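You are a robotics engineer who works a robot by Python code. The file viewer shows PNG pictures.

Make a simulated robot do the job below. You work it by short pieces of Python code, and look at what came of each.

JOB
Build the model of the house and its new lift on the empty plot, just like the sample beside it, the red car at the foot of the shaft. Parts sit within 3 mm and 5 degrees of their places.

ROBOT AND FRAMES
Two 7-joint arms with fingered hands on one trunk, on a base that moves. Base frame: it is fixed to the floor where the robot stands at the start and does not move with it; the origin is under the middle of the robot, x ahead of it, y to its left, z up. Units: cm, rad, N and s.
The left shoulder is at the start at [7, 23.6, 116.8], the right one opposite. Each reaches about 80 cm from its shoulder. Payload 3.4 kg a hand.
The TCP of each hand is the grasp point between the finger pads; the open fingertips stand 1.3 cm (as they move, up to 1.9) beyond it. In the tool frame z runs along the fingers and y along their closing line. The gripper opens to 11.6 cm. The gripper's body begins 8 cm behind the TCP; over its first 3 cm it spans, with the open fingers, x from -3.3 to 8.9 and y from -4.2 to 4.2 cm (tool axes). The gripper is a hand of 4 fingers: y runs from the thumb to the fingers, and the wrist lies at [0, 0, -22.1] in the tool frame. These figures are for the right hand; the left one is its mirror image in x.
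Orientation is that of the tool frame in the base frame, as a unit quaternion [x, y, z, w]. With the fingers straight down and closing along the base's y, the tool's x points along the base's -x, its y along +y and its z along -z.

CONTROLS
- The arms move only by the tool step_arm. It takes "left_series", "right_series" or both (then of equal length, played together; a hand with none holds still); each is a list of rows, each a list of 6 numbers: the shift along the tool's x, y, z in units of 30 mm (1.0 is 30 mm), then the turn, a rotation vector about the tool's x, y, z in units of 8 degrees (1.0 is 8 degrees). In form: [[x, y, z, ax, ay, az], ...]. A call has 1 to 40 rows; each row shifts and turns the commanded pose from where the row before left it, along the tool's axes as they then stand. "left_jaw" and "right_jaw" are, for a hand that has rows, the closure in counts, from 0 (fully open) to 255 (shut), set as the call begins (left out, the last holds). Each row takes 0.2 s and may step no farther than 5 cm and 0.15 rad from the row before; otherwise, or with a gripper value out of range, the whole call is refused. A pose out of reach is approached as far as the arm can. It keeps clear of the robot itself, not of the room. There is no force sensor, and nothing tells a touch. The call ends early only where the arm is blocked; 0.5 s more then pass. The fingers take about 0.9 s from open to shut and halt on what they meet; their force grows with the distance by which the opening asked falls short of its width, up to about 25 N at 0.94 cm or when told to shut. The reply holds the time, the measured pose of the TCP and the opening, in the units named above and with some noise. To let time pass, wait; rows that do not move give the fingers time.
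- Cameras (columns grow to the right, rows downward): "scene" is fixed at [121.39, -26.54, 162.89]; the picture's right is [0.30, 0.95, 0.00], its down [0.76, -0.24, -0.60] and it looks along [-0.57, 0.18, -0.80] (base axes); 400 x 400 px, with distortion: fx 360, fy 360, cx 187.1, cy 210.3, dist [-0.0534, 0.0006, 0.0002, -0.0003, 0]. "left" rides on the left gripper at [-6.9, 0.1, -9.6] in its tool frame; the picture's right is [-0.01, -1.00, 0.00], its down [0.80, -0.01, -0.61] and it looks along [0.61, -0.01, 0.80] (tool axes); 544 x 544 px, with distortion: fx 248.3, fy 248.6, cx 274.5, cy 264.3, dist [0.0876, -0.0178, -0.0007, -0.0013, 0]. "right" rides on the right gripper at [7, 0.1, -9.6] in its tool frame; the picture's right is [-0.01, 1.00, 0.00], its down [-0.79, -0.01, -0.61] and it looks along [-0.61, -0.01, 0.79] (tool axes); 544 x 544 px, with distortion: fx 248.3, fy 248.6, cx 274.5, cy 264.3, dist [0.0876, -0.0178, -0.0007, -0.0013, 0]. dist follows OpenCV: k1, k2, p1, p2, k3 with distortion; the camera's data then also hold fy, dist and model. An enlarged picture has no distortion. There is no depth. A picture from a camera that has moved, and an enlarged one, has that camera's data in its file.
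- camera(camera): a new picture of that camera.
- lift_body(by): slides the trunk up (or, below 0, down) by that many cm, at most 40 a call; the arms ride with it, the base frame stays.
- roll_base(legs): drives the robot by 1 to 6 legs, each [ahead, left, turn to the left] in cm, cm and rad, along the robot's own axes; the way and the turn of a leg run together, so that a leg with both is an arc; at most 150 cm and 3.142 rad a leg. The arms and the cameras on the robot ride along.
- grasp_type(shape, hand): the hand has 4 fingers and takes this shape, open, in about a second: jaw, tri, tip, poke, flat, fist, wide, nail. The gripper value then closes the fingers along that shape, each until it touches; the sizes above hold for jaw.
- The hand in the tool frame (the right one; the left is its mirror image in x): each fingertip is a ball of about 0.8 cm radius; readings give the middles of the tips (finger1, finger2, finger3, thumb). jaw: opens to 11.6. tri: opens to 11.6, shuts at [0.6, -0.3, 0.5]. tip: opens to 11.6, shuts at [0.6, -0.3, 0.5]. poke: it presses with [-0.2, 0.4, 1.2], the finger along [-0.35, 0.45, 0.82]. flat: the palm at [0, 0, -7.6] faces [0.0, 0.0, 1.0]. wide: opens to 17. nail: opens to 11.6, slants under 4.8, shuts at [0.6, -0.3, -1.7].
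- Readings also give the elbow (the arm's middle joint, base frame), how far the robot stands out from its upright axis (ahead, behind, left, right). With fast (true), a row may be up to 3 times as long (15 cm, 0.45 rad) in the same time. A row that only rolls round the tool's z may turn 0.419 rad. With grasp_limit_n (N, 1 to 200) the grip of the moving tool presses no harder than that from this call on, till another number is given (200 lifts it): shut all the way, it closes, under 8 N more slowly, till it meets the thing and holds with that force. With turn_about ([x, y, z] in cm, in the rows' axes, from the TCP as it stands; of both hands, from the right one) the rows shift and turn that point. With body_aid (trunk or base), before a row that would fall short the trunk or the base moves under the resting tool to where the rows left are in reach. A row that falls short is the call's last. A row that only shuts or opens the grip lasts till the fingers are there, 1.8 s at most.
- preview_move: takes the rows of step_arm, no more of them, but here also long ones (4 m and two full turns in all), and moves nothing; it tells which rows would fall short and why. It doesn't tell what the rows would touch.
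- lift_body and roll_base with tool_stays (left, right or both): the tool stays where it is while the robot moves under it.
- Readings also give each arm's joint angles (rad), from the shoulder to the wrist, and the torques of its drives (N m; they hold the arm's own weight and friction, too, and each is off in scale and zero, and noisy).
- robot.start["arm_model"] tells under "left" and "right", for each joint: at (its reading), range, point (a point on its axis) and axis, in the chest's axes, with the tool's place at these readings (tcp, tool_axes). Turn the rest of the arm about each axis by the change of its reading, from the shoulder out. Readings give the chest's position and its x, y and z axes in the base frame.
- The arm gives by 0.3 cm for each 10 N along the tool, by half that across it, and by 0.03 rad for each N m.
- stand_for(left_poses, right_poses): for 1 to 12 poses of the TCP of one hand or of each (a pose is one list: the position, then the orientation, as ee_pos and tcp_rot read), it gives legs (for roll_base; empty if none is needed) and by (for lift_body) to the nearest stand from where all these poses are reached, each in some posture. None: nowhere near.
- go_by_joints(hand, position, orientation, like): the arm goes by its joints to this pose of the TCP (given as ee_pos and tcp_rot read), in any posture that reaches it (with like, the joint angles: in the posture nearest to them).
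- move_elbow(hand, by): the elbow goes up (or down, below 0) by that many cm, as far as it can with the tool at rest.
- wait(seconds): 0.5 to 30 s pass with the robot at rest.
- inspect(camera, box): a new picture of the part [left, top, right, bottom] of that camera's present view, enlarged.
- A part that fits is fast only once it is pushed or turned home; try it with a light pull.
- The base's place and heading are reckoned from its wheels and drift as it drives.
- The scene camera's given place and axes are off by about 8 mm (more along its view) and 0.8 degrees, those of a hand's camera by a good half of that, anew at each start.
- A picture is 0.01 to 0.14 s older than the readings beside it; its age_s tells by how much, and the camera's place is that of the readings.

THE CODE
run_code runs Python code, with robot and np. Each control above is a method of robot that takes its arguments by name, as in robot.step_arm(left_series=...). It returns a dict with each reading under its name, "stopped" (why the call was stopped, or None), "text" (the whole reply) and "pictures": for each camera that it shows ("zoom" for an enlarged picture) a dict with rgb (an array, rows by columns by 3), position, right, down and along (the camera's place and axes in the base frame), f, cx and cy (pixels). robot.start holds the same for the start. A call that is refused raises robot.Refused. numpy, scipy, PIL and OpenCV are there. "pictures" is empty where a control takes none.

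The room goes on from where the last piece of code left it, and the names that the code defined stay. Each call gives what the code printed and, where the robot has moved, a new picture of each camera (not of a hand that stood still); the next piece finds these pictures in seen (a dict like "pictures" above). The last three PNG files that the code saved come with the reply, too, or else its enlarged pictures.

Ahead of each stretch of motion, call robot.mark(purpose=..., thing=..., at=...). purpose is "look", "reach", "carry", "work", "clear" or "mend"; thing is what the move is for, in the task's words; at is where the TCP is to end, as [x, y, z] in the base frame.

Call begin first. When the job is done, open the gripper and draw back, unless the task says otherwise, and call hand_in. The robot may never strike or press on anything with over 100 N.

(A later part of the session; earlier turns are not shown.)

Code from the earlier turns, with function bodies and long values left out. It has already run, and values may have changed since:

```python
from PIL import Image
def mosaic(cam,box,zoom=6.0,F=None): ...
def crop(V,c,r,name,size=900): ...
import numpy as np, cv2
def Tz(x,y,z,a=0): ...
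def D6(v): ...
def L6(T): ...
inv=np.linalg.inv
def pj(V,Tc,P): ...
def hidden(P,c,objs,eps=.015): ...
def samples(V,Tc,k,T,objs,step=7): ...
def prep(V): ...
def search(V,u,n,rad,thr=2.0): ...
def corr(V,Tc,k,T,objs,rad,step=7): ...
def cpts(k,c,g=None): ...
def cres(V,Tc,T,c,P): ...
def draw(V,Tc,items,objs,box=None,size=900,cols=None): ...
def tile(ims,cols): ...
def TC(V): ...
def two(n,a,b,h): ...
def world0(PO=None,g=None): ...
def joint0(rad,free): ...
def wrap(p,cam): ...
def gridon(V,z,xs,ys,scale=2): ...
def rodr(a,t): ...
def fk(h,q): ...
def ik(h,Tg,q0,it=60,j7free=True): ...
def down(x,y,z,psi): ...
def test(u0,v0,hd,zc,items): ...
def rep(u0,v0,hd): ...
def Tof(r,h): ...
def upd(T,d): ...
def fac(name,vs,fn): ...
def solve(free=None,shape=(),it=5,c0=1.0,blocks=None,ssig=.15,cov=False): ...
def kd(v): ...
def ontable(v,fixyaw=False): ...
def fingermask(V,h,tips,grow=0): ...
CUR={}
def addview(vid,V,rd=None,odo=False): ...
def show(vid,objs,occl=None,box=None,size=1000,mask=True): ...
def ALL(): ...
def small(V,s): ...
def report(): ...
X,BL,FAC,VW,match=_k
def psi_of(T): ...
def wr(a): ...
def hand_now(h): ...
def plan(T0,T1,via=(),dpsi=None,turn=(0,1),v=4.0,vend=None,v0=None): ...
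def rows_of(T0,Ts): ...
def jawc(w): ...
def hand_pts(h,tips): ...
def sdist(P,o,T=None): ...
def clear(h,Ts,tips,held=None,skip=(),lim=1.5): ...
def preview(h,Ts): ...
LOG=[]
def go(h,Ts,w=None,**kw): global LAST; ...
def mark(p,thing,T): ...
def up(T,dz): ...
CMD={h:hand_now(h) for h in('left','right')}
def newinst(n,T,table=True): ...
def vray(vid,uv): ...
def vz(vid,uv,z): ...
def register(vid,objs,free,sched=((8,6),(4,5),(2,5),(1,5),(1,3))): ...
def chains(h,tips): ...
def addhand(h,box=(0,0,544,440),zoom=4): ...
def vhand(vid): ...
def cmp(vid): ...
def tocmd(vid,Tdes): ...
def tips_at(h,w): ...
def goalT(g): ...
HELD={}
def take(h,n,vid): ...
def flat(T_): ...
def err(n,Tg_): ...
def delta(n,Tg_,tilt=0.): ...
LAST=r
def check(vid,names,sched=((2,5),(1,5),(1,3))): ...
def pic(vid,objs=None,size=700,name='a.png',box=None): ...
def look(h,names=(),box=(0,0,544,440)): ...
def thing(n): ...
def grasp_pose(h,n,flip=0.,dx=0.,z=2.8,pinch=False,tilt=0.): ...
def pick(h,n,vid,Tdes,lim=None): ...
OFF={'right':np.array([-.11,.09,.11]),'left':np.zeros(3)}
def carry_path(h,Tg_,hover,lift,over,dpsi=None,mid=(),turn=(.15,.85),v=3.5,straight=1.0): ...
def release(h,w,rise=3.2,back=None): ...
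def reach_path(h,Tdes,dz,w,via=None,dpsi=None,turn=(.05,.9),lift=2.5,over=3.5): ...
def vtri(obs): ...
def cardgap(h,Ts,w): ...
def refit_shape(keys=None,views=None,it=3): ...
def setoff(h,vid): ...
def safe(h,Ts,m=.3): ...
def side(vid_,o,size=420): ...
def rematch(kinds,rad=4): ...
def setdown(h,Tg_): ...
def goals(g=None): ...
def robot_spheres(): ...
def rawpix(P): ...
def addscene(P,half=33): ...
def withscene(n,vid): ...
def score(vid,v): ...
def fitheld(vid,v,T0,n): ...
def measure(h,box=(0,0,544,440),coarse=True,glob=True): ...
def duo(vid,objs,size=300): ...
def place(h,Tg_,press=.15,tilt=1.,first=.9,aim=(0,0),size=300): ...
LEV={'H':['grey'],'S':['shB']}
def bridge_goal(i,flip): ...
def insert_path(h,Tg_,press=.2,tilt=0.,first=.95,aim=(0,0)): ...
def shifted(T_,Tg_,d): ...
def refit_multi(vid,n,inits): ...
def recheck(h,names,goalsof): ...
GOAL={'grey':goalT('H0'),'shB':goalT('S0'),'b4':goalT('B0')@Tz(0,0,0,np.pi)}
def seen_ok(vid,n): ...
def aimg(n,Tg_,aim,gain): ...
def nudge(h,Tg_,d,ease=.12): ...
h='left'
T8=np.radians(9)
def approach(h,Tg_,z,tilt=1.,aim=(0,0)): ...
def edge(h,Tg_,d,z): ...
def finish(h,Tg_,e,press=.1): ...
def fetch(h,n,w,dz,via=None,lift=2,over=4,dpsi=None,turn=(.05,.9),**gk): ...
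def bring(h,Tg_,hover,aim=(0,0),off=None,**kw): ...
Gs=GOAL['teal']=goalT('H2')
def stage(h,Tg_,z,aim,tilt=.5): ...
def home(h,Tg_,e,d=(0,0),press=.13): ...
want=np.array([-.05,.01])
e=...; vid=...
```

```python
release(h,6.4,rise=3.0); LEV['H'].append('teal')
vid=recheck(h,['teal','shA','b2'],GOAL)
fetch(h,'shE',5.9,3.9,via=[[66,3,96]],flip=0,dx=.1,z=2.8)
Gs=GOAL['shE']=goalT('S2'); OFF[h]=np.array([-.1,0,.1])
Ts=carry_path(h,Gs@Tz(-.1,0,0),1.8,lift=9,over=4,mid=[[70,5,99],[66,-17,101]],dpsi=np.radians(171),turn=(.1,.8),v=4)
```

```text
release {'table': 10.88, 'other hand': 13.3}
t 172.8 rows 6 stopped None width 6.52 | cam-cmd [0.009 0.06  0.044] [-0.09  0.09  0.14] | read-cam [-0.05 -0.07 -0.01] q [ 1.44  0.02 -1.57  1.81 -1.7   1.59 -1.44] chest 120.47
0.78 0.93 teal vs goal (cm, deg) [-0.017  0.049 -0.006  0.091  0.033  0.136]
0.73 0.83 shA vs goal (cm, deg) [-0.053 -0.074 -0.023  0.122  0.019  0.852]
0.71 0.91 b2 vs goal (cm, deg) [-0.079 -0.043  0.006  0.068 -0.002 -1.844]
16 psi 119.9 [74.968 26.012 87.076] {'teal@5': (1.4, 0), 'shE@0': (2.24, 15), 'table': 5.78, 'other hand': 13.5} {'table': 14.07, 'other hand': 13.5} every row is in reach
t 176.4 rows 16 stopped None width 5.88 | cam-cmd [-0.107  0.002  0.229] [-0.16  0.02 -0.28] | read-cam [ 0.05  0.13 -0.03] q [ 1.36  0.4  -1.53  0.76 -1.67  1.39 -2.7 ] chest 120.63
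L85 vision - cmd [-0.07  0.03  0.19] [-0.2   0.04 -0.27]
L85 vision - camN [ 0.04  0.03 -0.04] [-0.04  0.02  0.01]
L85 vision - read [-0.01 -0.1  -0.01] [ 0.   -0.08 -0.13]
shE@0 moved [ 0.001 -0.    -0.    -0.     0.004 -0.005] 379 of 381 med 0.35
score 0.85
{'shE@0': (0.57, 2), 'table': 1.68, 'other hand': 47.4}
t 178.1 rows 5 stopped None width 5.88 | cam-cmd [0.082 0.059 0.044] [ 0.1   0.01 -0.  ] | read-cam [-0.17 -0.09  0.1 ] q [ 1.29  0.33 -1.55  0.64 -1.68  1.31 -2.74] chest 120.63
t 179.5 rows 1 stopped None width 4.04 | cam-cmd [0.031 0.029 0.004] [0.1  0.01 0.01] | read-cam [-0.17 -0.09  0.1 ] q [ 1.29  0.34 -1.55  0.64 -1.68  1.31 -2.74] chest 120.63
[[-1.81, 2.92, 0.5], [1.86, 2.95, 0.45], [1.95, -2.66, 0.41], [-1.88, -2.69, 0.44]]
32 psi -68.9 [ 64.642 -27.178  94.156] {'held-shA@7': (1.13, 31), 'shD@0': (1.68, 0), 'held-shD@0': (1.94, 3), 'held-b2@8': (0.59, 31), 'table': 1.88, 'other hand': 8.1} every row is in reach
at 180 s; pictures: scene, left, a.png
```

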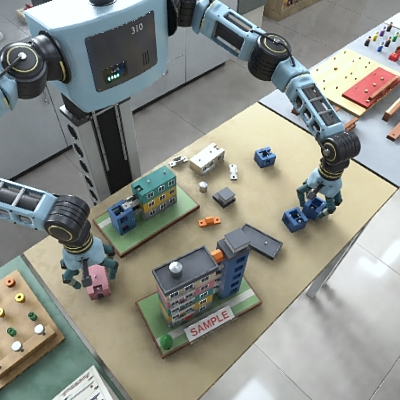

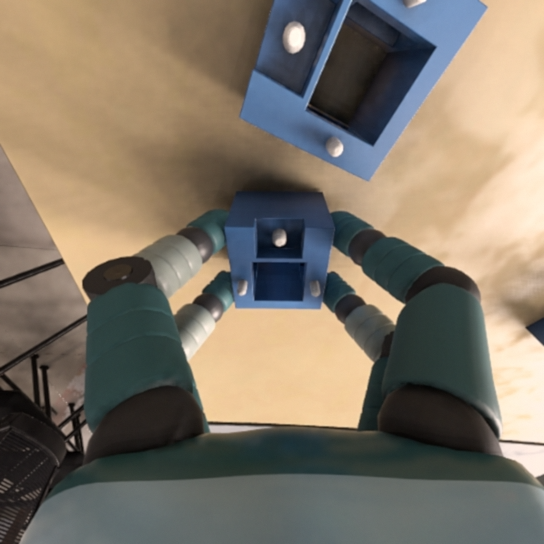

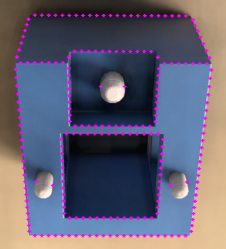

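```python
vid,e=bring(h,Gs,1.8,aim=(-.15,0),lift=9,over=4,mid=[[70,5,99],[66,-17,101]],dpsi=np.radians(171),turn=(.1,.8),v=4); duo(vid,[CUR['shE'],CUR['shA']],450)
```

```text
32 psi -68.9 [ 64.624 -27.132  94.156] {'held-shA@7': (1.11, 31), 'shD@0': (1.68, 0), 'held-shD@0': (1.94, 3), 'held-b2@8': (0.57, 31), 'table': 1.88, 'other hand': 8.2} every row is in reach
t 187.3 rows 32 stopped None width 4.03 | cam-cmd [-0.154  0.144  0.091] [ 0.06  0.13 -0.37] | read-cam [ 0.11 -0.21 -0.08] q [ 1.41 -0.38 -1.59  1.32 -1.72  1.57  1.63] chest 120.5
L86 off [-0.121  0.02   0.045]
scene adds (119, np.float64(0.15)) shift [-0.006  0.005  0.006  0.071 -0.008 -0.007]
in-hand change [ 0.056 -0.026  0.179  0.752  0.528  0.841] score 0.86 n 377
shE vs goal (cm, deg) [-0.127 -0.045  1.924  0.628  0.658  0.543]
at 187 s; pictures: scene, left, a.png
```

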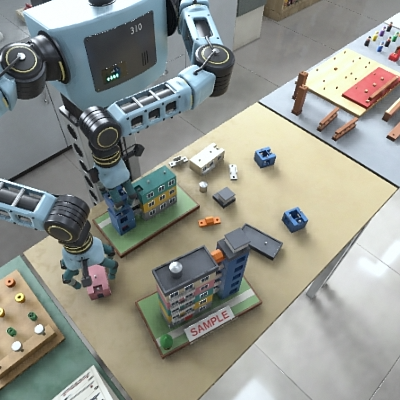

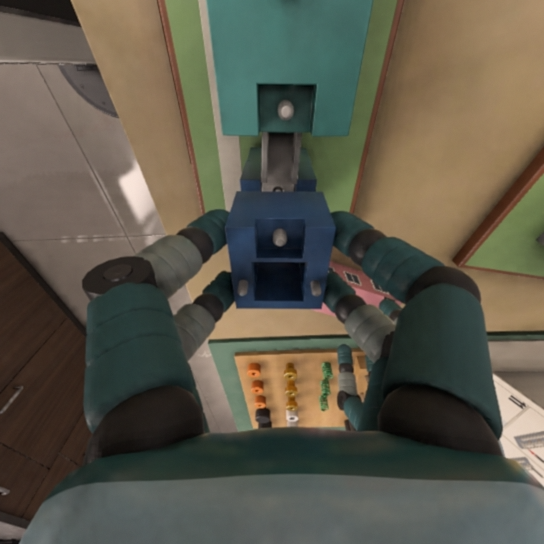

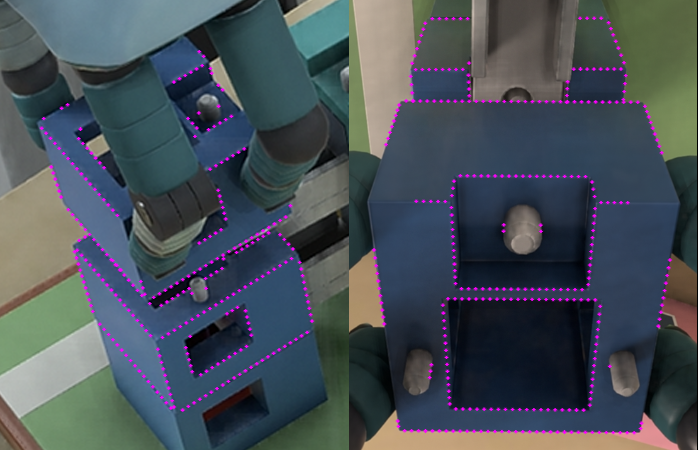

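```python
want=np.array([-.015,-.04]); Gy=Gs@Tz(0,0,0,np.radians(.3))
vid,e=stage(h,Gy,.95,(-.04,-.045),tilt=.8)
if e[2]<1.1 and np.linalg.norm(e[:2]-want)<.16:
    d=want-e[:2]; vid,e=home(h,Gy,e,d=np.where(np.abs(d)>.05,d*.5,0))
```

```text
t 188.7 rows 5 stopped None width 4.03 | cam-cmd [-0.276  0.121  0.048] [ 0.31  0.2  -0.11] | read-cam [ 0.1  -0.07  0.1 ] q [ 1.4  -0.38 -1.6   1.32 -1.73  1.55  1.63] chest 120.5
L88 off [-0.208  0.061  0.058]
scene adds (117, np.float64(0.1)) shift [ 0.002  0.006 -0.004  0.087  0.018  0.008]
in-hand change [ 0.004  0.004 -0.004  0.015 -0.012 -0.015] score 0.87 n 376
shE vs goal (cm, deg) [-0.115 -0.101  0.959  0.269  0.31   0.244]
t 190.0 rows 5 stopped None width 4.03 | cam-cmd [-0.258  0.106  0.198] [ 0.24  0.14 -0.07] | read-cam [ 0.06 -0.28 -0.01] q [ 1.38 -0.38 -1.62  1.3  -1.74  1.53  1.62] chest 120.5
L90 off [-0.155  0.     0.148]
scene adds (88, np.float64(0.15)) shift [ 0.004  0.001 -0.005  0.042  0.019 -0.028]
in-hand change [ 0.014 -0.002  0.005 -0.089 -0.188 -0.066] score 0.85 n 370
shE vs goal (cm, deg) [ 0.024 -0.046 -0.035  0.17   0.14   0.173]
at 190 s; pictures: scene, left, a.png
```

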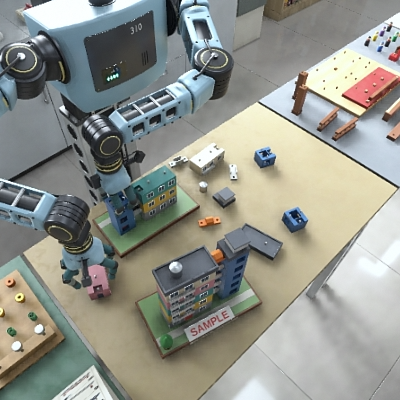

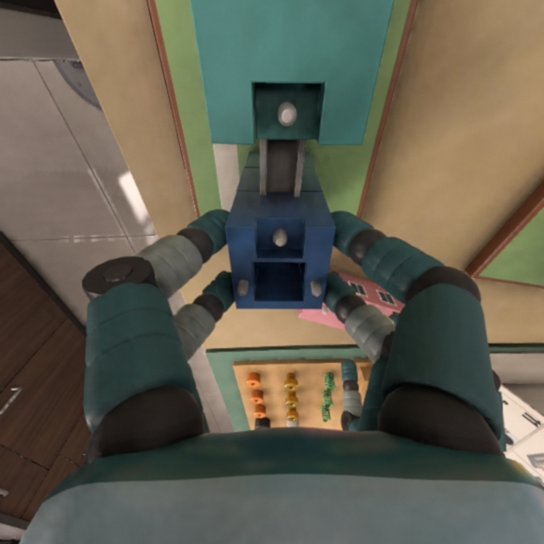

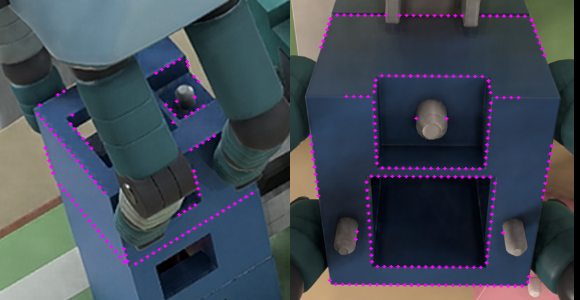

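```python
release(h,5.9,rise=3.0); LEV['S'].append('shE')
vid=recheck(h,['shE','teal','shA'],GOAL)
fetch(h,'b3',3.0,4.2,via=[[66,-10,98],[58,4,93]],lift=2.5,over=3.5,dpsi=np.radians(-128),flip=np.pi,z=1.4,pinch=True,tilt=T8)
Gs=bridge_goal(2,0)
vid,e=bring(h,Gs,2.0,aim=(-.25,-.12),off=(-.05,.03,.1),lift=9,over=3.5,mid=[[60,-3,99.5],[63,-13,100]],turn=(.2,.8),v=4)
```

```text
release {'shE@3': (0.43, 1), 'table': 10.81, 'other hand': 7.8}
t 192.4 rows 6 stopped None width 5.93 | cam-cmd [-0.162  0.238  0.013] [ 0.25 -0.01 -0.06] | read-cam [-0.16 -0.25 -0.06] q [ 1.43 -0.38 -1.57  1.33 -1.7   1.58  1.63] chest 120.5
0.88 0.74 shE vs goal (cm, deg) [-0.024 -0.005 -0.033  0.054 -0.007  0.514]
0.84 0.94 teal vs goal (cm, deg) [-0.02   0.039 -0.026  0.142 -0.011  0.205]
0.76 0.52 shA vs goal (cm, deg) [-0.039 -0.049 -0.064  0.025  0.036  0.41 ]
22 psi 163.1 [52.591  9.894 86.383] {'beige@0': (2.44, 21), 'shE@5': (0.93, 0), 'table': 4.78, 'other hand': 8.3} {'table': 14.17, 'other hand': 8.0} every row is in reach
t 197.6 rows 22 stopped None width 3.01 | cam-cmd [-0.096  0.062  0.238] [-0.08 -0.16 -0.18] | read-cam [ 0.05 -0.06 -0.12] q [ 1.3   0.92 -1.69  2.12 -1.82  1.51 -1.07] chest 120.58
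L94 vision - cmd [-0.   -0.01  0.15] [ 0.02  0.01 -0.18]
L94 vision - camN [ 0.09 -0.07 -0.09] [ 0.1   0.17 -0.  ]
L94 vision - read [ 0.05 -0.01  0.03] [ 0.1   0.06 -0.02]
b3@0 moved [-0.003 -0.001 -0.     0.     0.001  0.022] 276 of 277 med 0.55
score 0.81
{'beige@0': (0.53, 4), 'b3@0': (0.5, 3), 'table': 0.47, 'other hand': 38.8}
t 199.1 rows 5 stopped None width 3.01 | cam-cmd [-0.056 -0.023  0.125] [ 0.1   0.02 -0.47] | read-cam [ 0.07 -0.01  0.05] q [ 1.22  0.89 -1.74  2.05 -1.91  1.43 -1.08] chest 120.58
t 200.4 rows 1 stopped None width 1.09 | cam-cmd [-0.047 -0.057  0.135] [ 0.06 -0.04 -0.47] | read-cam [ 0.07 -0.01  0.05] q [ 1.22  0.89 -1.74  2.05 -1.91  1.43 -1.08] chest 120.58
[[-1.89, 1.79, 0.49], [1.93, 0.98, 0.5], [1.93, -0.79, 0.53], [-1.98, -1.62, 0.53]]
peg span 4.596 holes 4.593 shift [-0.021  0.02  -0.   ]
18 psi 110.1 [ 62.372 -21.572  96.252] {'beige@0': (1.21, 0), 'teal@6': (1.98, 17), 'held-teal@6': (1.16, 17), 'held-shE@5': (1.17, 17), 'table': 0.5, 'other hand': 8.1} every row is in reach
t 204.8 rows 18 stopped None width 0.81 | cam-cmd [-0.082  0.024  0.013] [ 0.01 -0.03 -0.38] | read-cam [-0.05 -0.12 -0.08] q [ 1.56 -0.29 -1.63  1.47 -1.57  1.67 -1.48] chest 120.55
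L95 off [-0.119  0.027 -0.054]
scene adds (109, np.float64(0.22)) shift [-0.029  0.01  -0.043  0.253  0.307 -0.139]
in-hand change [ 0.035  0.241  0.168 -2.201 -0.226  1.504] score 0.76 n 270
b3 vs goal (cm, deg) [-0.238  0.043  2.011 -2.182 -0.113  1.123]
at 205 s; pictures: scene, left, a.png
```

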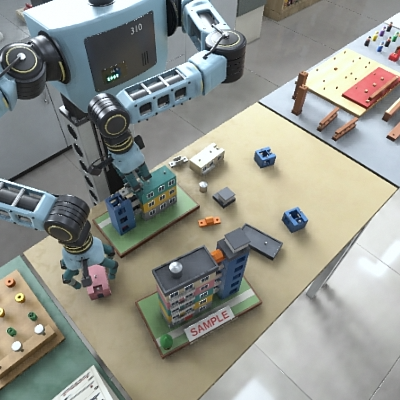

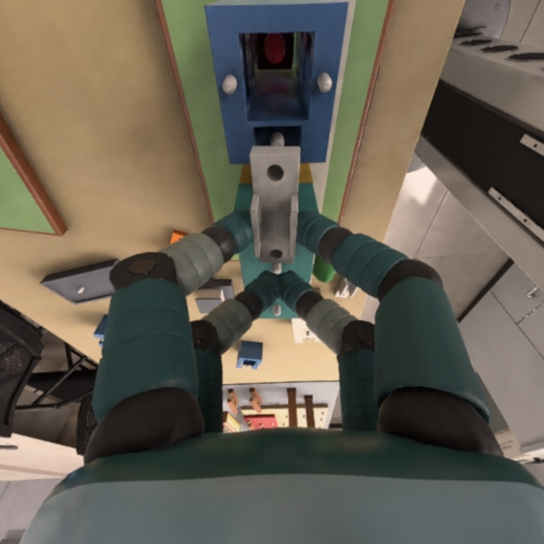

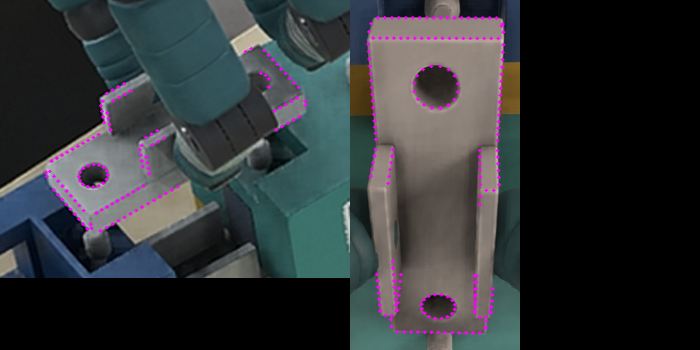

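```python
vid,e=stage(h,Gs,1.08,(-.07,0.0),tilt=1.)
```

```text
t 206.3 rows 5 stopped None width 0.83 | cam-cmd [-0.271 -0.05  -0.048] [ 0.08  0.11 -0.21] | read-cam [ 0.13  0.02 -0.01] q [ 1.56 -0.3  -1.66  1.49 -1.6   1.65 -1.46] chest 120.55
L97 off [-0.192 -0.018 -0.046]
scene adds (87, np.float64(0.28)) shift [-0.046  0.008 -0.064  0.212  0.563 -0.074]
in-hand change [-0.006 -0.007 -0.004  0.21   0.167 -0.017] score 0.81 n 271
b3 vs goal (cm, deg) [-0.06  -0.088  1.086  0.174  0.209  0.21 ]
at 206 s; pictures: scene, left, a.png
```

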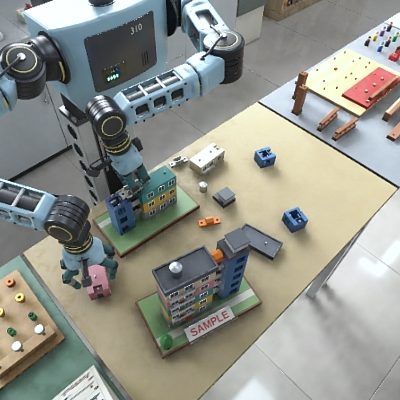

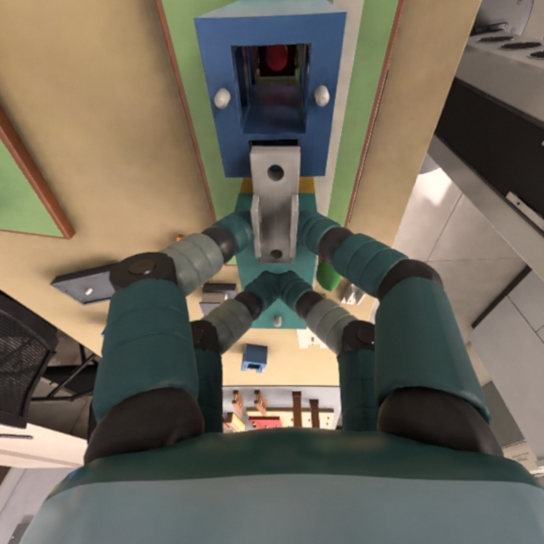

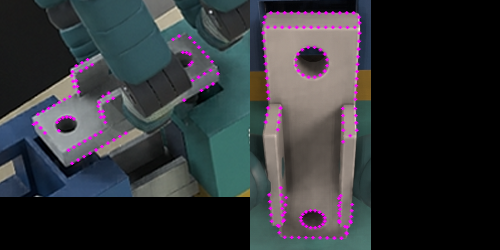

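```python
vid,e=edge(h,Gs,(.04,.06),.9)
if np.abs(e[:2]).max()<.05:
    vid,e=edge(h,Gs,(0,0),.58)
    if e[2]<.68 and abs(e[4])<1.5: vid,e=finish(h,Gs,e)
```

```text
t 207.1 rows 2 stopped None width 0.81 | cam-cmd [-0.237 -0.022 -0.117] [ 0.12  0.09 -0.08] | read-cam [ 0.12 -0.01  0.01] q [ 1.55 -0.3  -1.66  1.48 -1.6   1.65 -1.46] chest 120.55
L99 off [-0.185 -0.035 -0.032]
scene adds (85, np.float64(0.19)) shift [-0.042 -0.006 -0.061 -0.131  0.45  -0.01 ]
in-hand change [-0.064 -0.027  0.02   4.285  0.797 -3.009] score 0.78 n 316
b3 vs goal (cm, deg) [-0.065 -0.055  0.935  4.434  1.016 -2.787]
asked [0.04 0.06] got [-0.005  0.033]
at 207 s; pictures: scene, a.png
```

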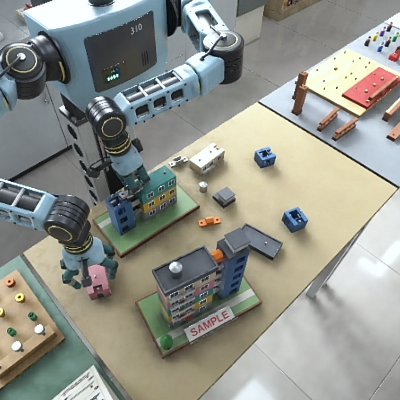

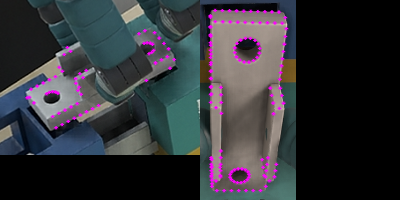

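```python
for l in LOG[-5:]: print(l['r']['left_width'],l['r']['left_fingertips'])
a_=mosaic('left',[190,110,370,320],zoom=4)['rgb']
def same(vid_):
    V=VW[vid_]; return crop(V,(V['cx'],V['cy']-.17*V['f']),.42*V['f'],None,620)
Image.fromarray(tile([same('L97'),same('L99')],2)).save('a.png')
```

```text
3.01 [[-1.93, 2.29, 0.34], [1.92, 2.26, 0.37], [1.88, -2.22, 0.43], [-1.97, -2.31, 0.44]]
1.09 [[-1.89, 1.79, 0.49], [1.93, 0.98, 0.5], [1.93, -0.79, 0.53], [-1.98, -1.62, 0.53]]
0.81 [[-2.02, 1.77, 0.41], [1.9, 0.48, 0.45], [1.93, -0.35, 0.52], [-1.89, -1.14, 0.22]]
0.83 [[-2.02, 1.77, 0.41], [1.9, 0.48, 0.45], [1.93, -0.35, 0.52], [-1.89, -1.14, 0.22]]
0.81 [[-1.97, 1.58, 0.29], [1.9, 0.48, 0.45], [1.93, -0.35, 0.52], [-1.74, -1.37, 0.39]]
at 207 s; pictures: a.png
```

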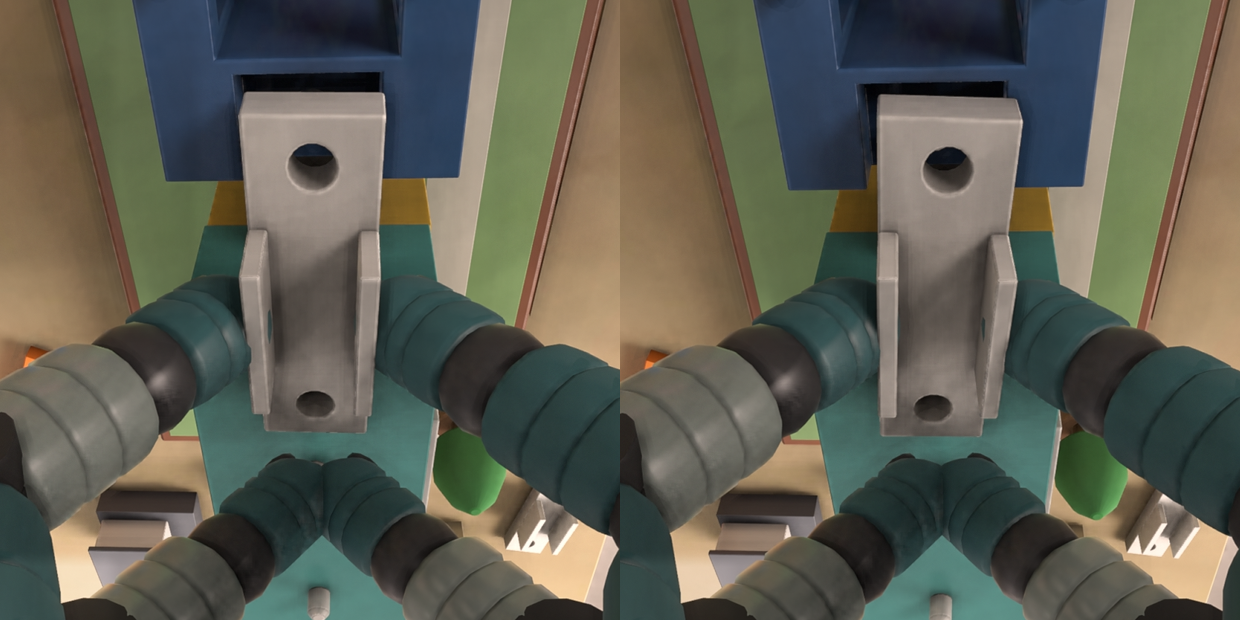

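```python
mark('mend',thing('b3'),up(CMD[h],.2)); r=go(h,[up(CMD[h],.2)]*3,w=0,grasp_limit_n=8); print(r['left_fingertips'])
vid=measure(h); e=err('b3',Gs); duo(vid,[CUR['b3']],300)
```

```text
t 208.4 rows 3 stopped None width 0.77 | cam-cmd [-0.14  -0.039 -0.019] [ 0.17  0.13 -0.24] | read-cam [-0.02  0.05 -0.03] q [ 1.56 -0.3  -1.66  1.48 -1.6   1.65 -1.47] chest 120.55
[[-1.97, 1.58, 0.29], [1.92, 0.6, 0.47], [1.9, -0.44, 0.52], [-1.93, -1.49, 0.5]]
L101 off [-0.135 -0.061 -0.007]
scene adds (101, np.float64(0.2)) shift [-0.05  -0.005 -0.075  0.294  0.561 -0.133]
in-hand change [ 0.029 -0.025 -0.051  2.633 -0.362  0.721] score 0.73 n 331
b3 vs goal (cm, deg) [ 0.004 -0.038  1.106  7.073  0.558 -2.116]
at 208 s; pictures: scene, a.png
```

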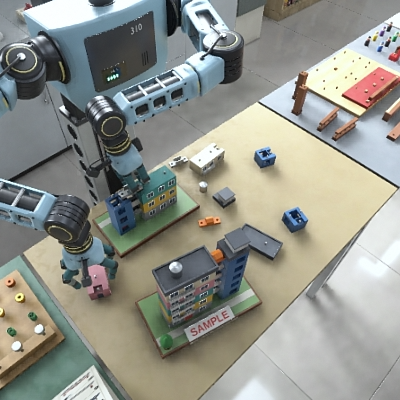

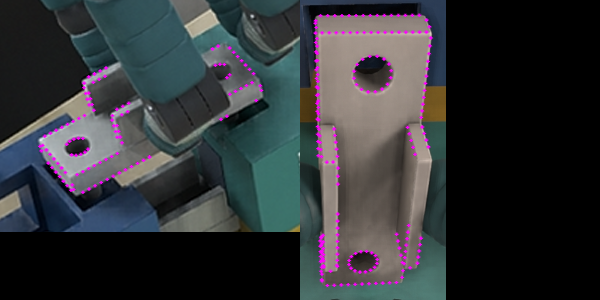

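```python
Tt=delta('b3',Gs,1.)@CMD[h]; T1=up(Tt,1.08); d_=L6(inv(CMD[h])@T1)
Ts=[up(CMD[h]@D6(d_*f),.1*np.sin(np.pi*f)) for f in(.2,.55,.85,1)]; print(clear(h,Ts,LAST['left_fingertips'],lim=1),preview(h,Ts)[:30])
r=go(h,Ts); print(r['left_fingertips'])
vid=measure(h); e=err('b3',Gs); duo(vid,[CUR['b3']],300)
```

```text
{'b3@4': (-0.6, 3), 'table': 13.7, 'other hand': 7.2} every row is in reach
left fin
t 210.5 rows 4 stopped None width 0.7 | cam-cmd [-0.284 -0.022  0.038] [-0.03  0.07 -0.03] | read-cam [ 0.17 -0.05 -0.11] q [ 1.51 -0.29 -1.63  1.4  -1.53  1.66 -1.53] chest 120.55
[[-1.97, 1.58, 0.29], [1.92, 0.6, 0.47], [1.9, -0.44, 0.52], [-1.93, -1.49, 0.5]]
L103 off [-0.145  0.035 -0.041]
scene adds (79, np.float64(0.21)) shift [-0.025 -0.003 -0.037 -0.035  0.273 -0.053]
in-hand change [ 0.007  0.014  0.017  0.088 -0.049  0.042] score 0.76 n 324
b3 vs goal (cm, deg) [-0.089  0.038  1.048  0.083 -0.156  0.112]
at 211 s; pictures: scene, left, a.png
```

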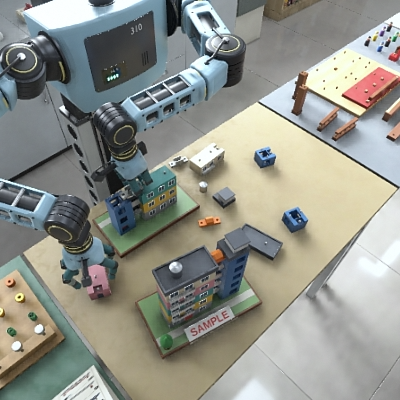

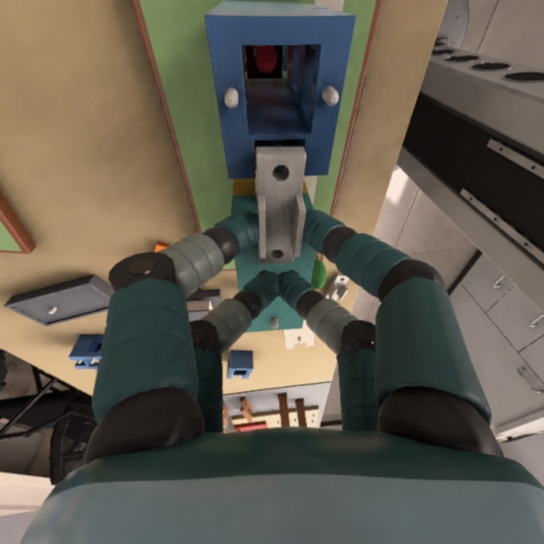

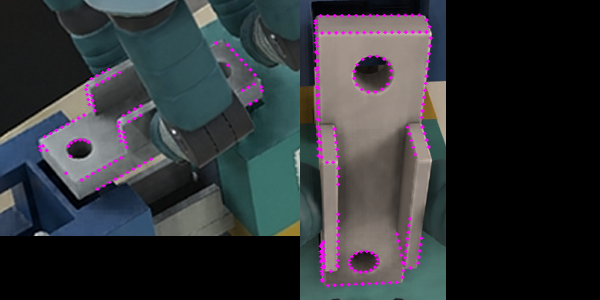

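```python
mark('carry',thing('b3'),up(CMD[h],-1.1))
vid,e=edge(h,Gs,(.045,-.02),.9)
if np.abs(e[:2]).max()<.055 and abs(e[5])<1:
    vid,e=edge(h,Gs,(0,0),.58)
    if e[2]<.68 and abs(e[4])<1.5: vid,e=finish(h,Gs,e)
```

```text
t 211.4 rows 2 stopped None width 0.72 | cam-cmd [-0.267  0.061 -0.147] [-0.02 -0.01 -0.06] | read-cam [ 0.22 -0.06  0.12] q [ 1.51 -0.29 -1.63  1.39 -1.53  1.66 -1.54] chest 120.55
L105 off [-0.136  0.044 -0.095]
scene adds (86, np.float64(0.18)) shift [-0.026 -0.005 -0.034 -0.327  0.325 -0.02 ]
in-hand change [-0.003  0.017 -0.01  -0.84   0.031  0.086] score 0.75 n 323
b3 vs goal (cm, deg) [-0.053  0.046  0.837 -0.751 -0.118  0.191]
asked [ 0.045 -0.02 ] got [0.036 0.008]
t 212.1 rows 2 stopped None width 0.72 | cam-cmd [-0.179  0.011 -0.025] [ 0.06  0.06 -0.18] | read-cam [0.09 0.03 0.06] q [ 1.51 -0.29 -1.64  1.39 -1.53  1.66 -1.54] chest 120.55
L107 off [-0.11   0.052 -0.012]
scene adds (81, np.float64(0.24)) shift [-0.022 -0.003 -0.038 -0.069  0.318 -0.013]
in-hand change [ 0.018  0.004  0.018 -0.101 -0.17   0.104] score 0.77 n 319
b3 vs goal (cm, deg) [-0.034  0.076  0.679 -0.87  -0.259  0.271]
asked [0 0] got [0.018 0.03 ]
t 213.2 rows 3 stopped None width 0.72 | cam-cmd [-0.236  0.008  0.159] [ 0.13 -0.01 -0.14] | read-cam [ 0.05 -0.   -0.03] q [ 1.5  -0.29 -1.65  1.38 -1.54  1.65 -1.54] chest 120.55
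L109 off [-0.158  0.028  0.105]
scene adds (79, np.float64(0.26)) shift [-0.024 -0.003 -0.036  0.1    0.309 -0.041]
in-hand change [-0.003  0.004  0.009  0.381  0.236  0.024] score 0.75 n 284
b3 vs goal (cm, deg) [-0.031  0.029  0.026 -0.459 -0.018  0.293]
at 213 s; pictures: scene, left, a.png
```

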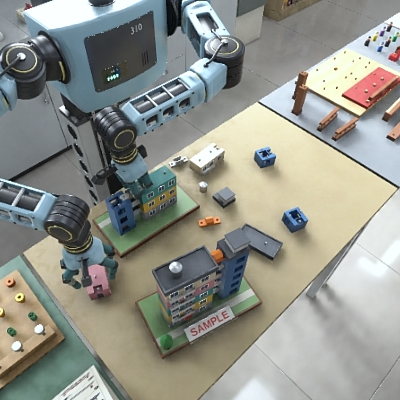

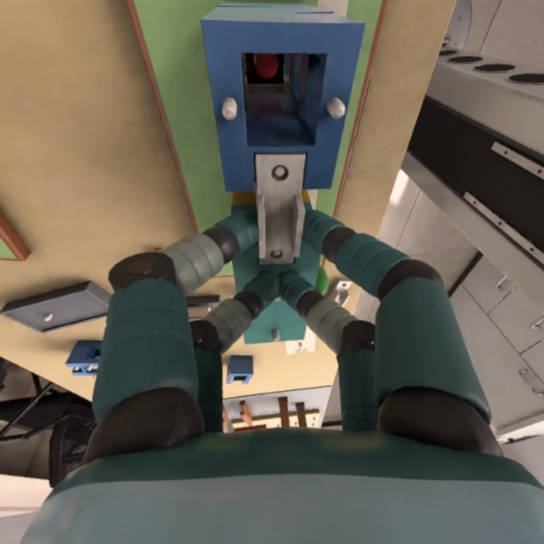

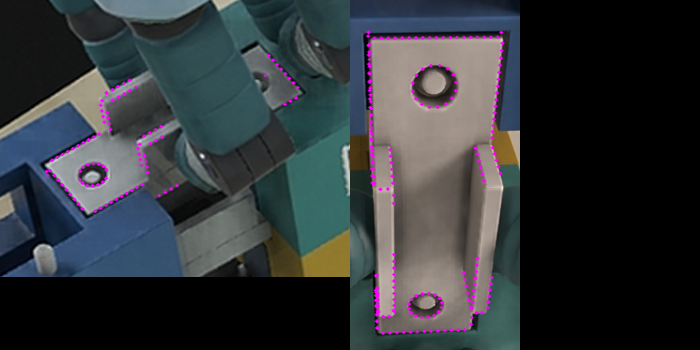

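```python
release(h,2.8,rise=2.6); GOAL['b3']=goalT('B2')
vid=recheck(h,['teal','shE','b3'],GOAL)
def fetch(h,n,w,dz,via=None,lift=2,over=4,dpsi=None,turn=(.05,.9),lim=200,**gk):
    Ts=reach_path(h,grasp_pose(h,n,**gk),dz,w,via=via,lift=lift,over=over,dpsi=dpsi,turn=turn); safe(h,Ts)
    c=clear(h,Ts,tips_at(h,w)); assert min(v[0] if isinstance(v,tuple) else v for v in c.values())>.4
    mark('reach',thing(n),Ts[-1]); go(h,Ts,w=w)
    vid=look(h,[n]); setoff(h,vid); pic(vid,[CUR[n]],250); seen_ok(vid,n)
    pick(h,n,vid,grasp_pose(h,n,**gk),lim=lim)
fetch(h,'shD',5.9,3.9,via=[[69,-2,97]],flip=0,dx=.1,z=2.8)
Gs=GOAL['shD']=goalT('S3')
vid,e=bring(h,Gs,1.8,aim=(-.1,0),off=(-.14,.03,.1),lift=11,over=3.5,mid=[[71,0,102],[66.5,-18,103.5]],turn=(.15,.8),v=4)
```

```text
release {'teal@6': (0.0, 0), 'b3@8': (0.38, 0), 'table': 12.41, 'other hand': 7.1}
t 215.5 rows 6 stopped None width 2.86 | cam-cmd [-0.203  0.028 -0.129] [-0.08 -0.02  0.01] | read-cam [0.09 0.02 0.05] q [ 1.54 -0.29 -1.61  1.4  -1.51  1.68 -1.53] chest 120.55
0.88 0.93 teal vs goal (cm, deg) [-0.034  0.048 -0.011  0.141 -0.016  0.116]
0.75 0.77 shE vs goal (cm, deg) [-0.032  0.011 -0.017  0.071 -0.008 -0.397]
0.71 0.89 b3 vs goal (cm, deg) [-0.059  0.035  0.001  0.125  0.049 -0.563]
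17 psi -173.1 [77.228 18.549 87.265] {'shD@0': (2.3, 16), 'table': 5.96, 'other hand': 7.2} {'table': 15.26, 'other hand': 7.2} every row is in reach
t 219.4 rows 17 stopped None width 5.87 | cam-cmd [ 0.03   0.081 -0.086] [-0.06  0.07 -0.19] | read-cam [-0.04 -0.05  0.09] q [ 1.39  0.3  -1.61  0.82 -1.63  1.38 -1.36] chest 120.5
L113 vision - cmd [-0.01 -0.01 -0.04] [-0.13  0.07 -0.18]
L113 vision - camN [-0.04 -0.1   0.05] [-0.07  0.    0.02]
L113 vision - read [-0.   -0.05 -0.04] [-0.01 -0.04 -0.11]
shD@0 moved [ 0.002  0.001  0.001 -0.001  0.005 -0.004] 380 of 381 med 0.37
score 0.86
{'shD@0': (0.55, 2), 'table': 1.93, 'other hand': 43.1}
t 220.7 rows 5 stopped None width 5.87 | cam-cmd [-0.053  0.112 -0.09 ] [-0.24  0.08 -0.29] | read-cam [ 0.11 -0.    0.03] q [ 1.32  0.25 -1.63  0.73 -1.65  1.31 -1.4 ] chest 120.5
t 222.2 rows 1 stopped None width 4.04 | cam-cmd [-0.048  0.096 -0.114] [-0.23  0.05 -0.3 ] | read-cam [ 0.12 -0.01  0.04] q [ 1.32  0.25 -1.63  0.73 -1.65  1.31 -1.4 ] chest 120.5
[[-1.83, 2.83, 0.49], [1.93, 2.84, 0.38], [1.96, -2.72, 0.5], [-1.93, -2.68, 0.38]]
24 psi -69.0 [ 64.677 -27.206  97.964] {'held-shE@6': (1.14, 23), 'held-b3@10': (0.6, 23), 'table': 2.11, 'other hand': 8.0} every row is in reach
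t 227.4 rows 24 stopped None width 4.03 | cam-cmd [-0.229  0.213 -0.01 ] [-0.09  0.16  0.09] | read-cam [ 0.08 -0.04 -0.04] q [ 1.6  -0.38 -1.6   1.33 -1.53  1.53  1.64] chest 120.47
L114 off [-0.17   0.11  -0.045]
scene adds (127, np.float64(0.19)) shift [ 0.009 -0.005 -0.005 -0.06  -0.096 -0.072]
in-hand change [-0.051 -0.068  0.085  0.305  0.536  0.767] score 0.8 n 389
shD vs goal (cm, deg) [-0.232 -0.082  1.74   0.054  0.466  0.734]
at 227 s; pictures: scene, left, a.png
```

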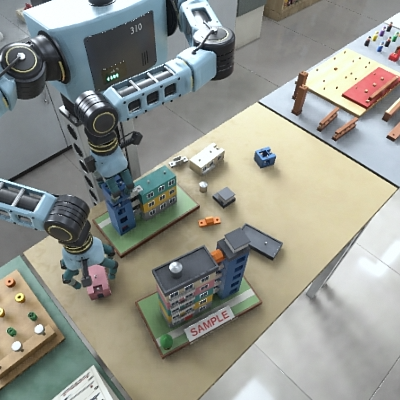

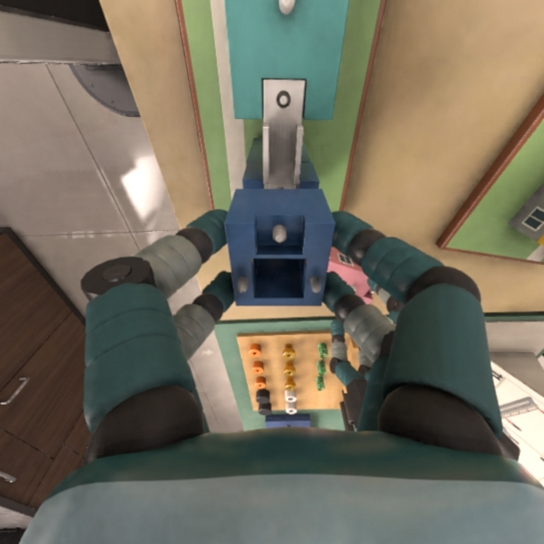

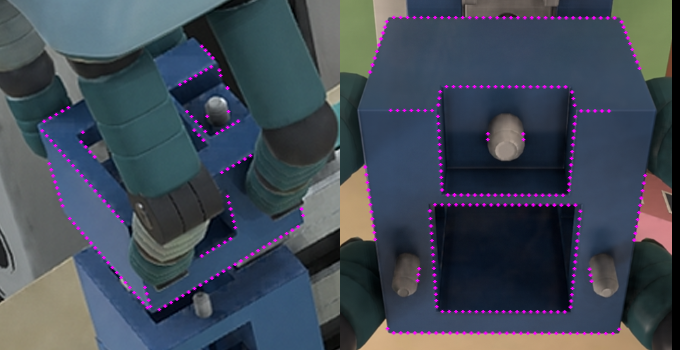

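```python
want=np.array([-.005,.005])
vid,e=stage(h,Gs,.95,(-.04,-.01),tilt=.8)
if e[2]<1.1 and np.linalg.norm(e[:2]-want)<.16:
    d=want-e[:2]; vid,e=home(h,Gs,e,d=np.where(np.abs(d)>.05,d*.5,0))
```

```text
t 229.0 rows 5 stopped None width 4.03 | cam-cmd [-0.186  0.327  0.097] [ 0.27  0.09 -0.13] | read-cam [ 0.08 -0.13 -0.05] q [ 1.59 -0.39 -1.62  1.32 -1.54  1.52  1.62] chest 120.47
L116 off [-0.173  0.115 -0.002]
scene adds (123, np.float64(0.16)) shift [ 0.01  -0.001 -0.005  0.012 -0.115 -0.059]
in-hand change [ 0.005  0.001 -0.004  0.062 -0.017  0.002] score 0.8 n 389
shD vs goal (cm, deg) [-0.053  0.001  0.99   0.292  0.316 -0.097]
t 230.3 rows 5 stopped None width 4.03 | cam-cmd [-0.162  0.121  0.081] [ 0.24  0.1  -0.17] | read-cam [-0.01 -0.09 -0.04] q [ 1.57 -0.39 -1.64  1.32 -1.55  1.5   1.62] chest 120.47
L118 off [-0.146  0.042  0.096]
scene adds (104, np.float64(0.21)) shift [ 0.    -0.005  0.004 -0.052 -0.1   -0.051]
in-hand change [-0.006 -0.005  0.011 -0.092 -0.064  0.004] score 0.8 n 381
shD vs goal (cm, deg) [ 0.018 -0.008 -0.021  0.148  0.264 -0.093]
at 230 s; pictures: scene, left, a.png
```

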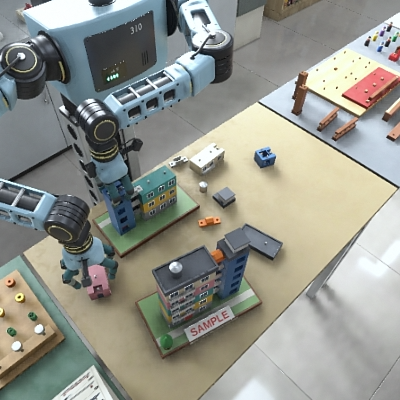

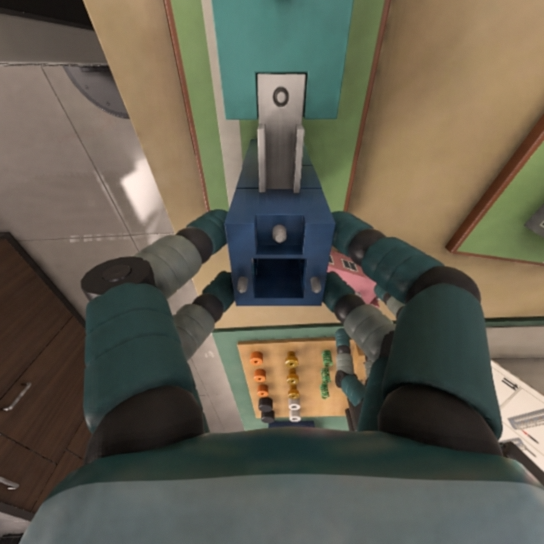

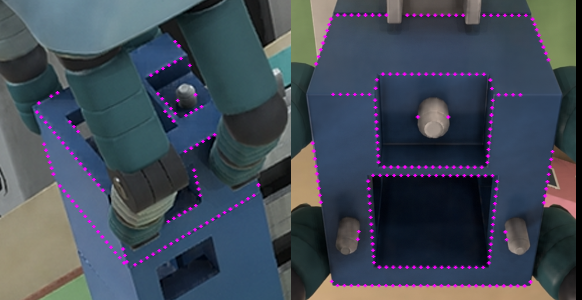

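```python
release(h,5.9,rise=3.0); LEV['S'].append('shD')
vid=recheck(h,['shD','teal','b3'],GOAL); duo(vid,[CUR['shD']],200)
GP=grasp_pose(h,'b1',flip=0,z=1.4,pinch=True,tilt=T8)
Ts=reach_path(h,GP,4.0,3.0,via=[[59,-12,102],[51,-4,95]],lift=2.5,over=3,dpsi=np.radians(-190),turn=(.05,.92))
print(clear(h,[up(GP,2),GP],tips_at(h,3.0),lim=2))
```

```text
release {'shD@3': (0.42, 1), 'table': 14.81, 'other hand': 7.7}
t 232.7 rows 6 stopped None width 5.92 | cam-cmd [-0.058  0.183 -0.007] [ 0.24  0.05 -0.13] | read-cam [-0.15 -0.16  0.1 ] q [ 1.62 -0.39 -1.58  1.32 -1.52  1.55  1.62] chest 120.47
0.83 0.84 shD vs goal (cm, deg) [-0.007 -0.022 -0.008  0.047  0.037 -0.099]
0.88 0.93 teal vs goal (cm, deg) [-0.017  0.048  0.012  0.121 -0.088  0.208]
0.78 0.92 b3 vs goal (cm, deg) [-0.027  0.035  0.025  0.095 -0.016 -0.587]
29 psi 100.8 [44.372 -3.89  86.194] {'beige@0': (1.54, 28), 'shD@5': (1.09, 0), 'table': 4.6, 'other hand': 8.2} {'table': 18.08, 'other hand': 7.8} every row is in reach
{'yellow@5': (1.1, 0), 'beige@0': (-0.93, 1), 'teal@8': (-0.06, 0), 'b1@0': (0.51, 1), 'b3@11': (1.43, 0), 'tree@3': (1.23, 0), 'table': 0.57, 'other hand': 18.3}
at 233 s; pictures: scene, left, a.png
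```

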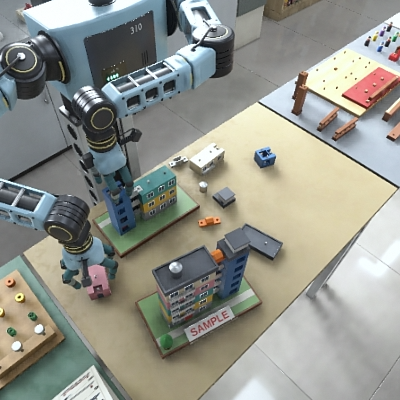

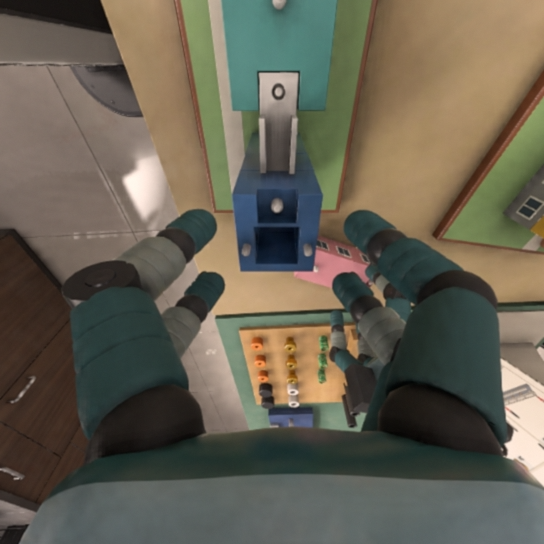

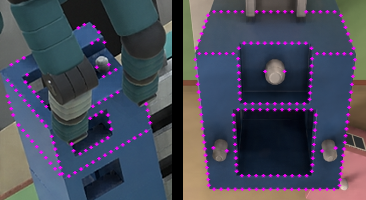

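```python
def clear_at(h,T_,w,lim=2):
    c0=CMD[h]; CMD[h]=up(T_,3); c=clear(h,[T_],tips_at(h,w),lim=lim); CMD[h]=c0; return c
GP=grasp_pose(h,'b1',flip=np.pi,z=1.4,pinch=True,tilt=T8); print(clear_at(h,GP,2.8))
Ts=reach_path(h,GP,3.8,2.8,via=[[58,-12,102],[50,-6,93]],lift=2.5,over=1.5,turn=(.05,.92))
```

```text
{'beige@0': (0.69, 0), 'b1@0': (0.41, 0), 'table': 0.57, 'other hand': 35.4}
14 psi -79.2 [45.042 -7.393 85.994] {'beige@0': (2.06, 13), 'shD@5': (1.08, 0), 'table': 4.4, 'other hand': 8.2} {'table': 18.06, 'other hand': 7.8} left hand would fall short: row 12 (row 12: joint 4 at its end (1 is at the shoulder); short by 2.0 cm and 0.0 rad; another posture of the arm reaches the last pose; with body_aid the robot looks for a place from which the rows are in reach)
at 233 s; pictures: scene
```

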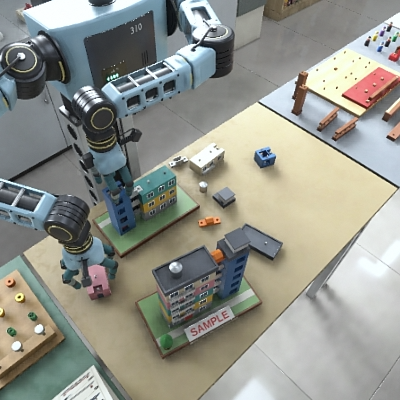

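```python
Ts=reach_path(h,GP,3.6,2.8,via=[[58,-12,102],[52,-6,95],[49.5,-6.8,89]],lift=2.5,over=.4,turn=(.05,.8)); safe(h,Ts)
mark('reach',thing('b1'),Ts[-1]); go(h,Ts,w=2.8)
vidL=look(h,['b1']); setoff(h,vidL); seen_ok(vidL,'b1'); pic(vidL,[CUR['b1']],250)
h='right'; vid=look(h,['pink']); setoff(h,vid); seen_ok(vid,'pink')
```

```text
14 psi -79.2 [45.042 -7.393 85.794] {'beige@0': (1.96, 13), 'shD@5': (1.08, 0), 'b1@0': (2.44, 13), 'table': 4.2, 'other hand': 8.2} {'table': 18.07, 'other hand': 7.8} every row is in reach
t 235.9 rows 14 stopped None width 2.75 | cam-cmd [-0.247  0.258 -0.02 ] [ 0.12 -0.11 -0.09] | read-cam [ 0.05 -0.05 -0.02] q [ 1.26  0.69 -1.92  2.51 -2.17  1.3   1.64] chest 120.69
L122 vision - cmd [-0.16  0.17  0.03] [ 0.2  -0.15 -0.08]
L122 vision - camN [ 0.09 -0.09  0.05] [ 0.07 -0.04  0.01]
L122 vision - read [ 0.03 -0.04  0.07] [ 0.07 -0.11  0.01]
b1@0 moved [ 0.001 -0.     0.001 -0.001 -0.    -0.009] 287 of 290 med 0.44
score 0.78
R123 vision - cmd [-0.1   0.28  0.06] [ 0.12 -0.08  0.14]
R123 vision - camN [ 0.05 -0.04  0.05] [-0.02 -0.01  0.01]
R123 vision - read [-0.1   0.01  0.06] [ 0.    0.03 -0.  ]
pink@0 moved [ 0.001  0.001  0.001  0.001 -0.005  0.004] 329 of 329 med 0.35
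score 0.85
at 236 s; pictures: scene, left, a.png
```

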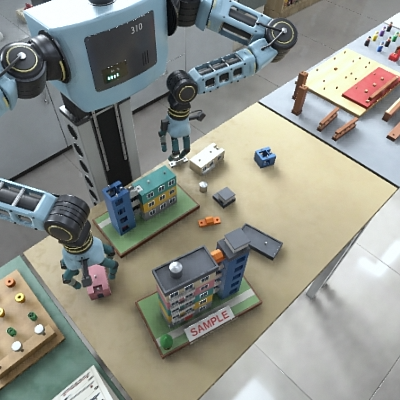

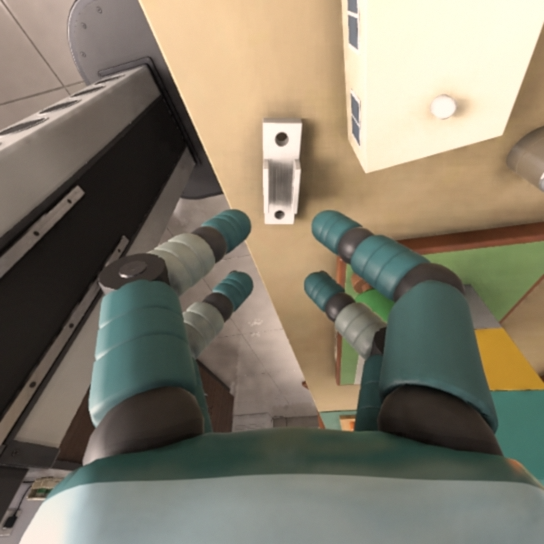

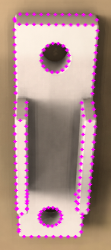

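```python
pick(h,'pink',vid,grasp_pose(h,'pink',flip=0,dx=0,z=2.7),lim=200)
Gs=GOAL['pink']=goalT('H3'); OFF[h]=np.array([-.08,.27,.08])
Ts=carry_path(h,Gs@Tz(.0,.1,0),1.8,lift=12,over=3.0,mid=[[75,-25,100.5],[68,-14.5,101]],turn=(.2,.72),v=4); Image.fromarray(seen['scene']['rgb'][:8,:8]).save('a.png')
```

```text
{'pink@0': (0.4, 5), 'table': 1.72, 'other hand': 33.3}
t 238.1 rows 6 stopped None width 6.35 | cam-cmd [-0.155  0.343  0.116] [ 0.25 -0.18  0.22] | read-cam [ 0.16 -0.14 -0.09] q [ 0.89  1.39 -1.34  2.04 -1.89  1.23 -0.45] chest 120.69
t 239.6 rows 1 stopped None width 4.44 | cam-cmd [-0.152  0.354  0.071] [ 0.25 -0.14  0.22] | read-cam [ 0.16 -0.13 -0.08] q [ 0.89  1.39 -1.34  2.04 -1.89  1.23 -0.45] chest 120.69
[[1.88, 3.14, 0.49], [-1.85, 3.0, 0.5], [-1.94, -2.82, 0.33], [1.85, -2.91, 0.42]]
20 psi -69.3 [ 60.789 -17.126  97.884] {'held-teal@8': (1.76, 19), 'held-b3@11': (0.6, 19), 'table': 1.92, 'other hand': 10.2} every row is in reach
at 240 s; pictures: scene, right, a.png
```

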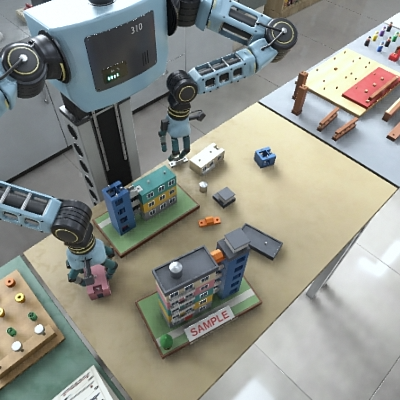

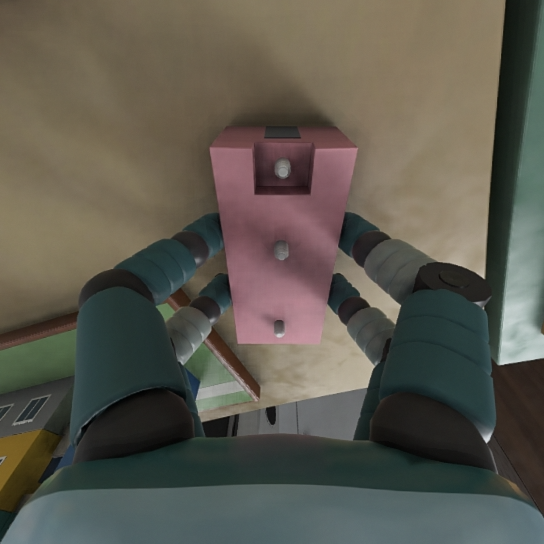

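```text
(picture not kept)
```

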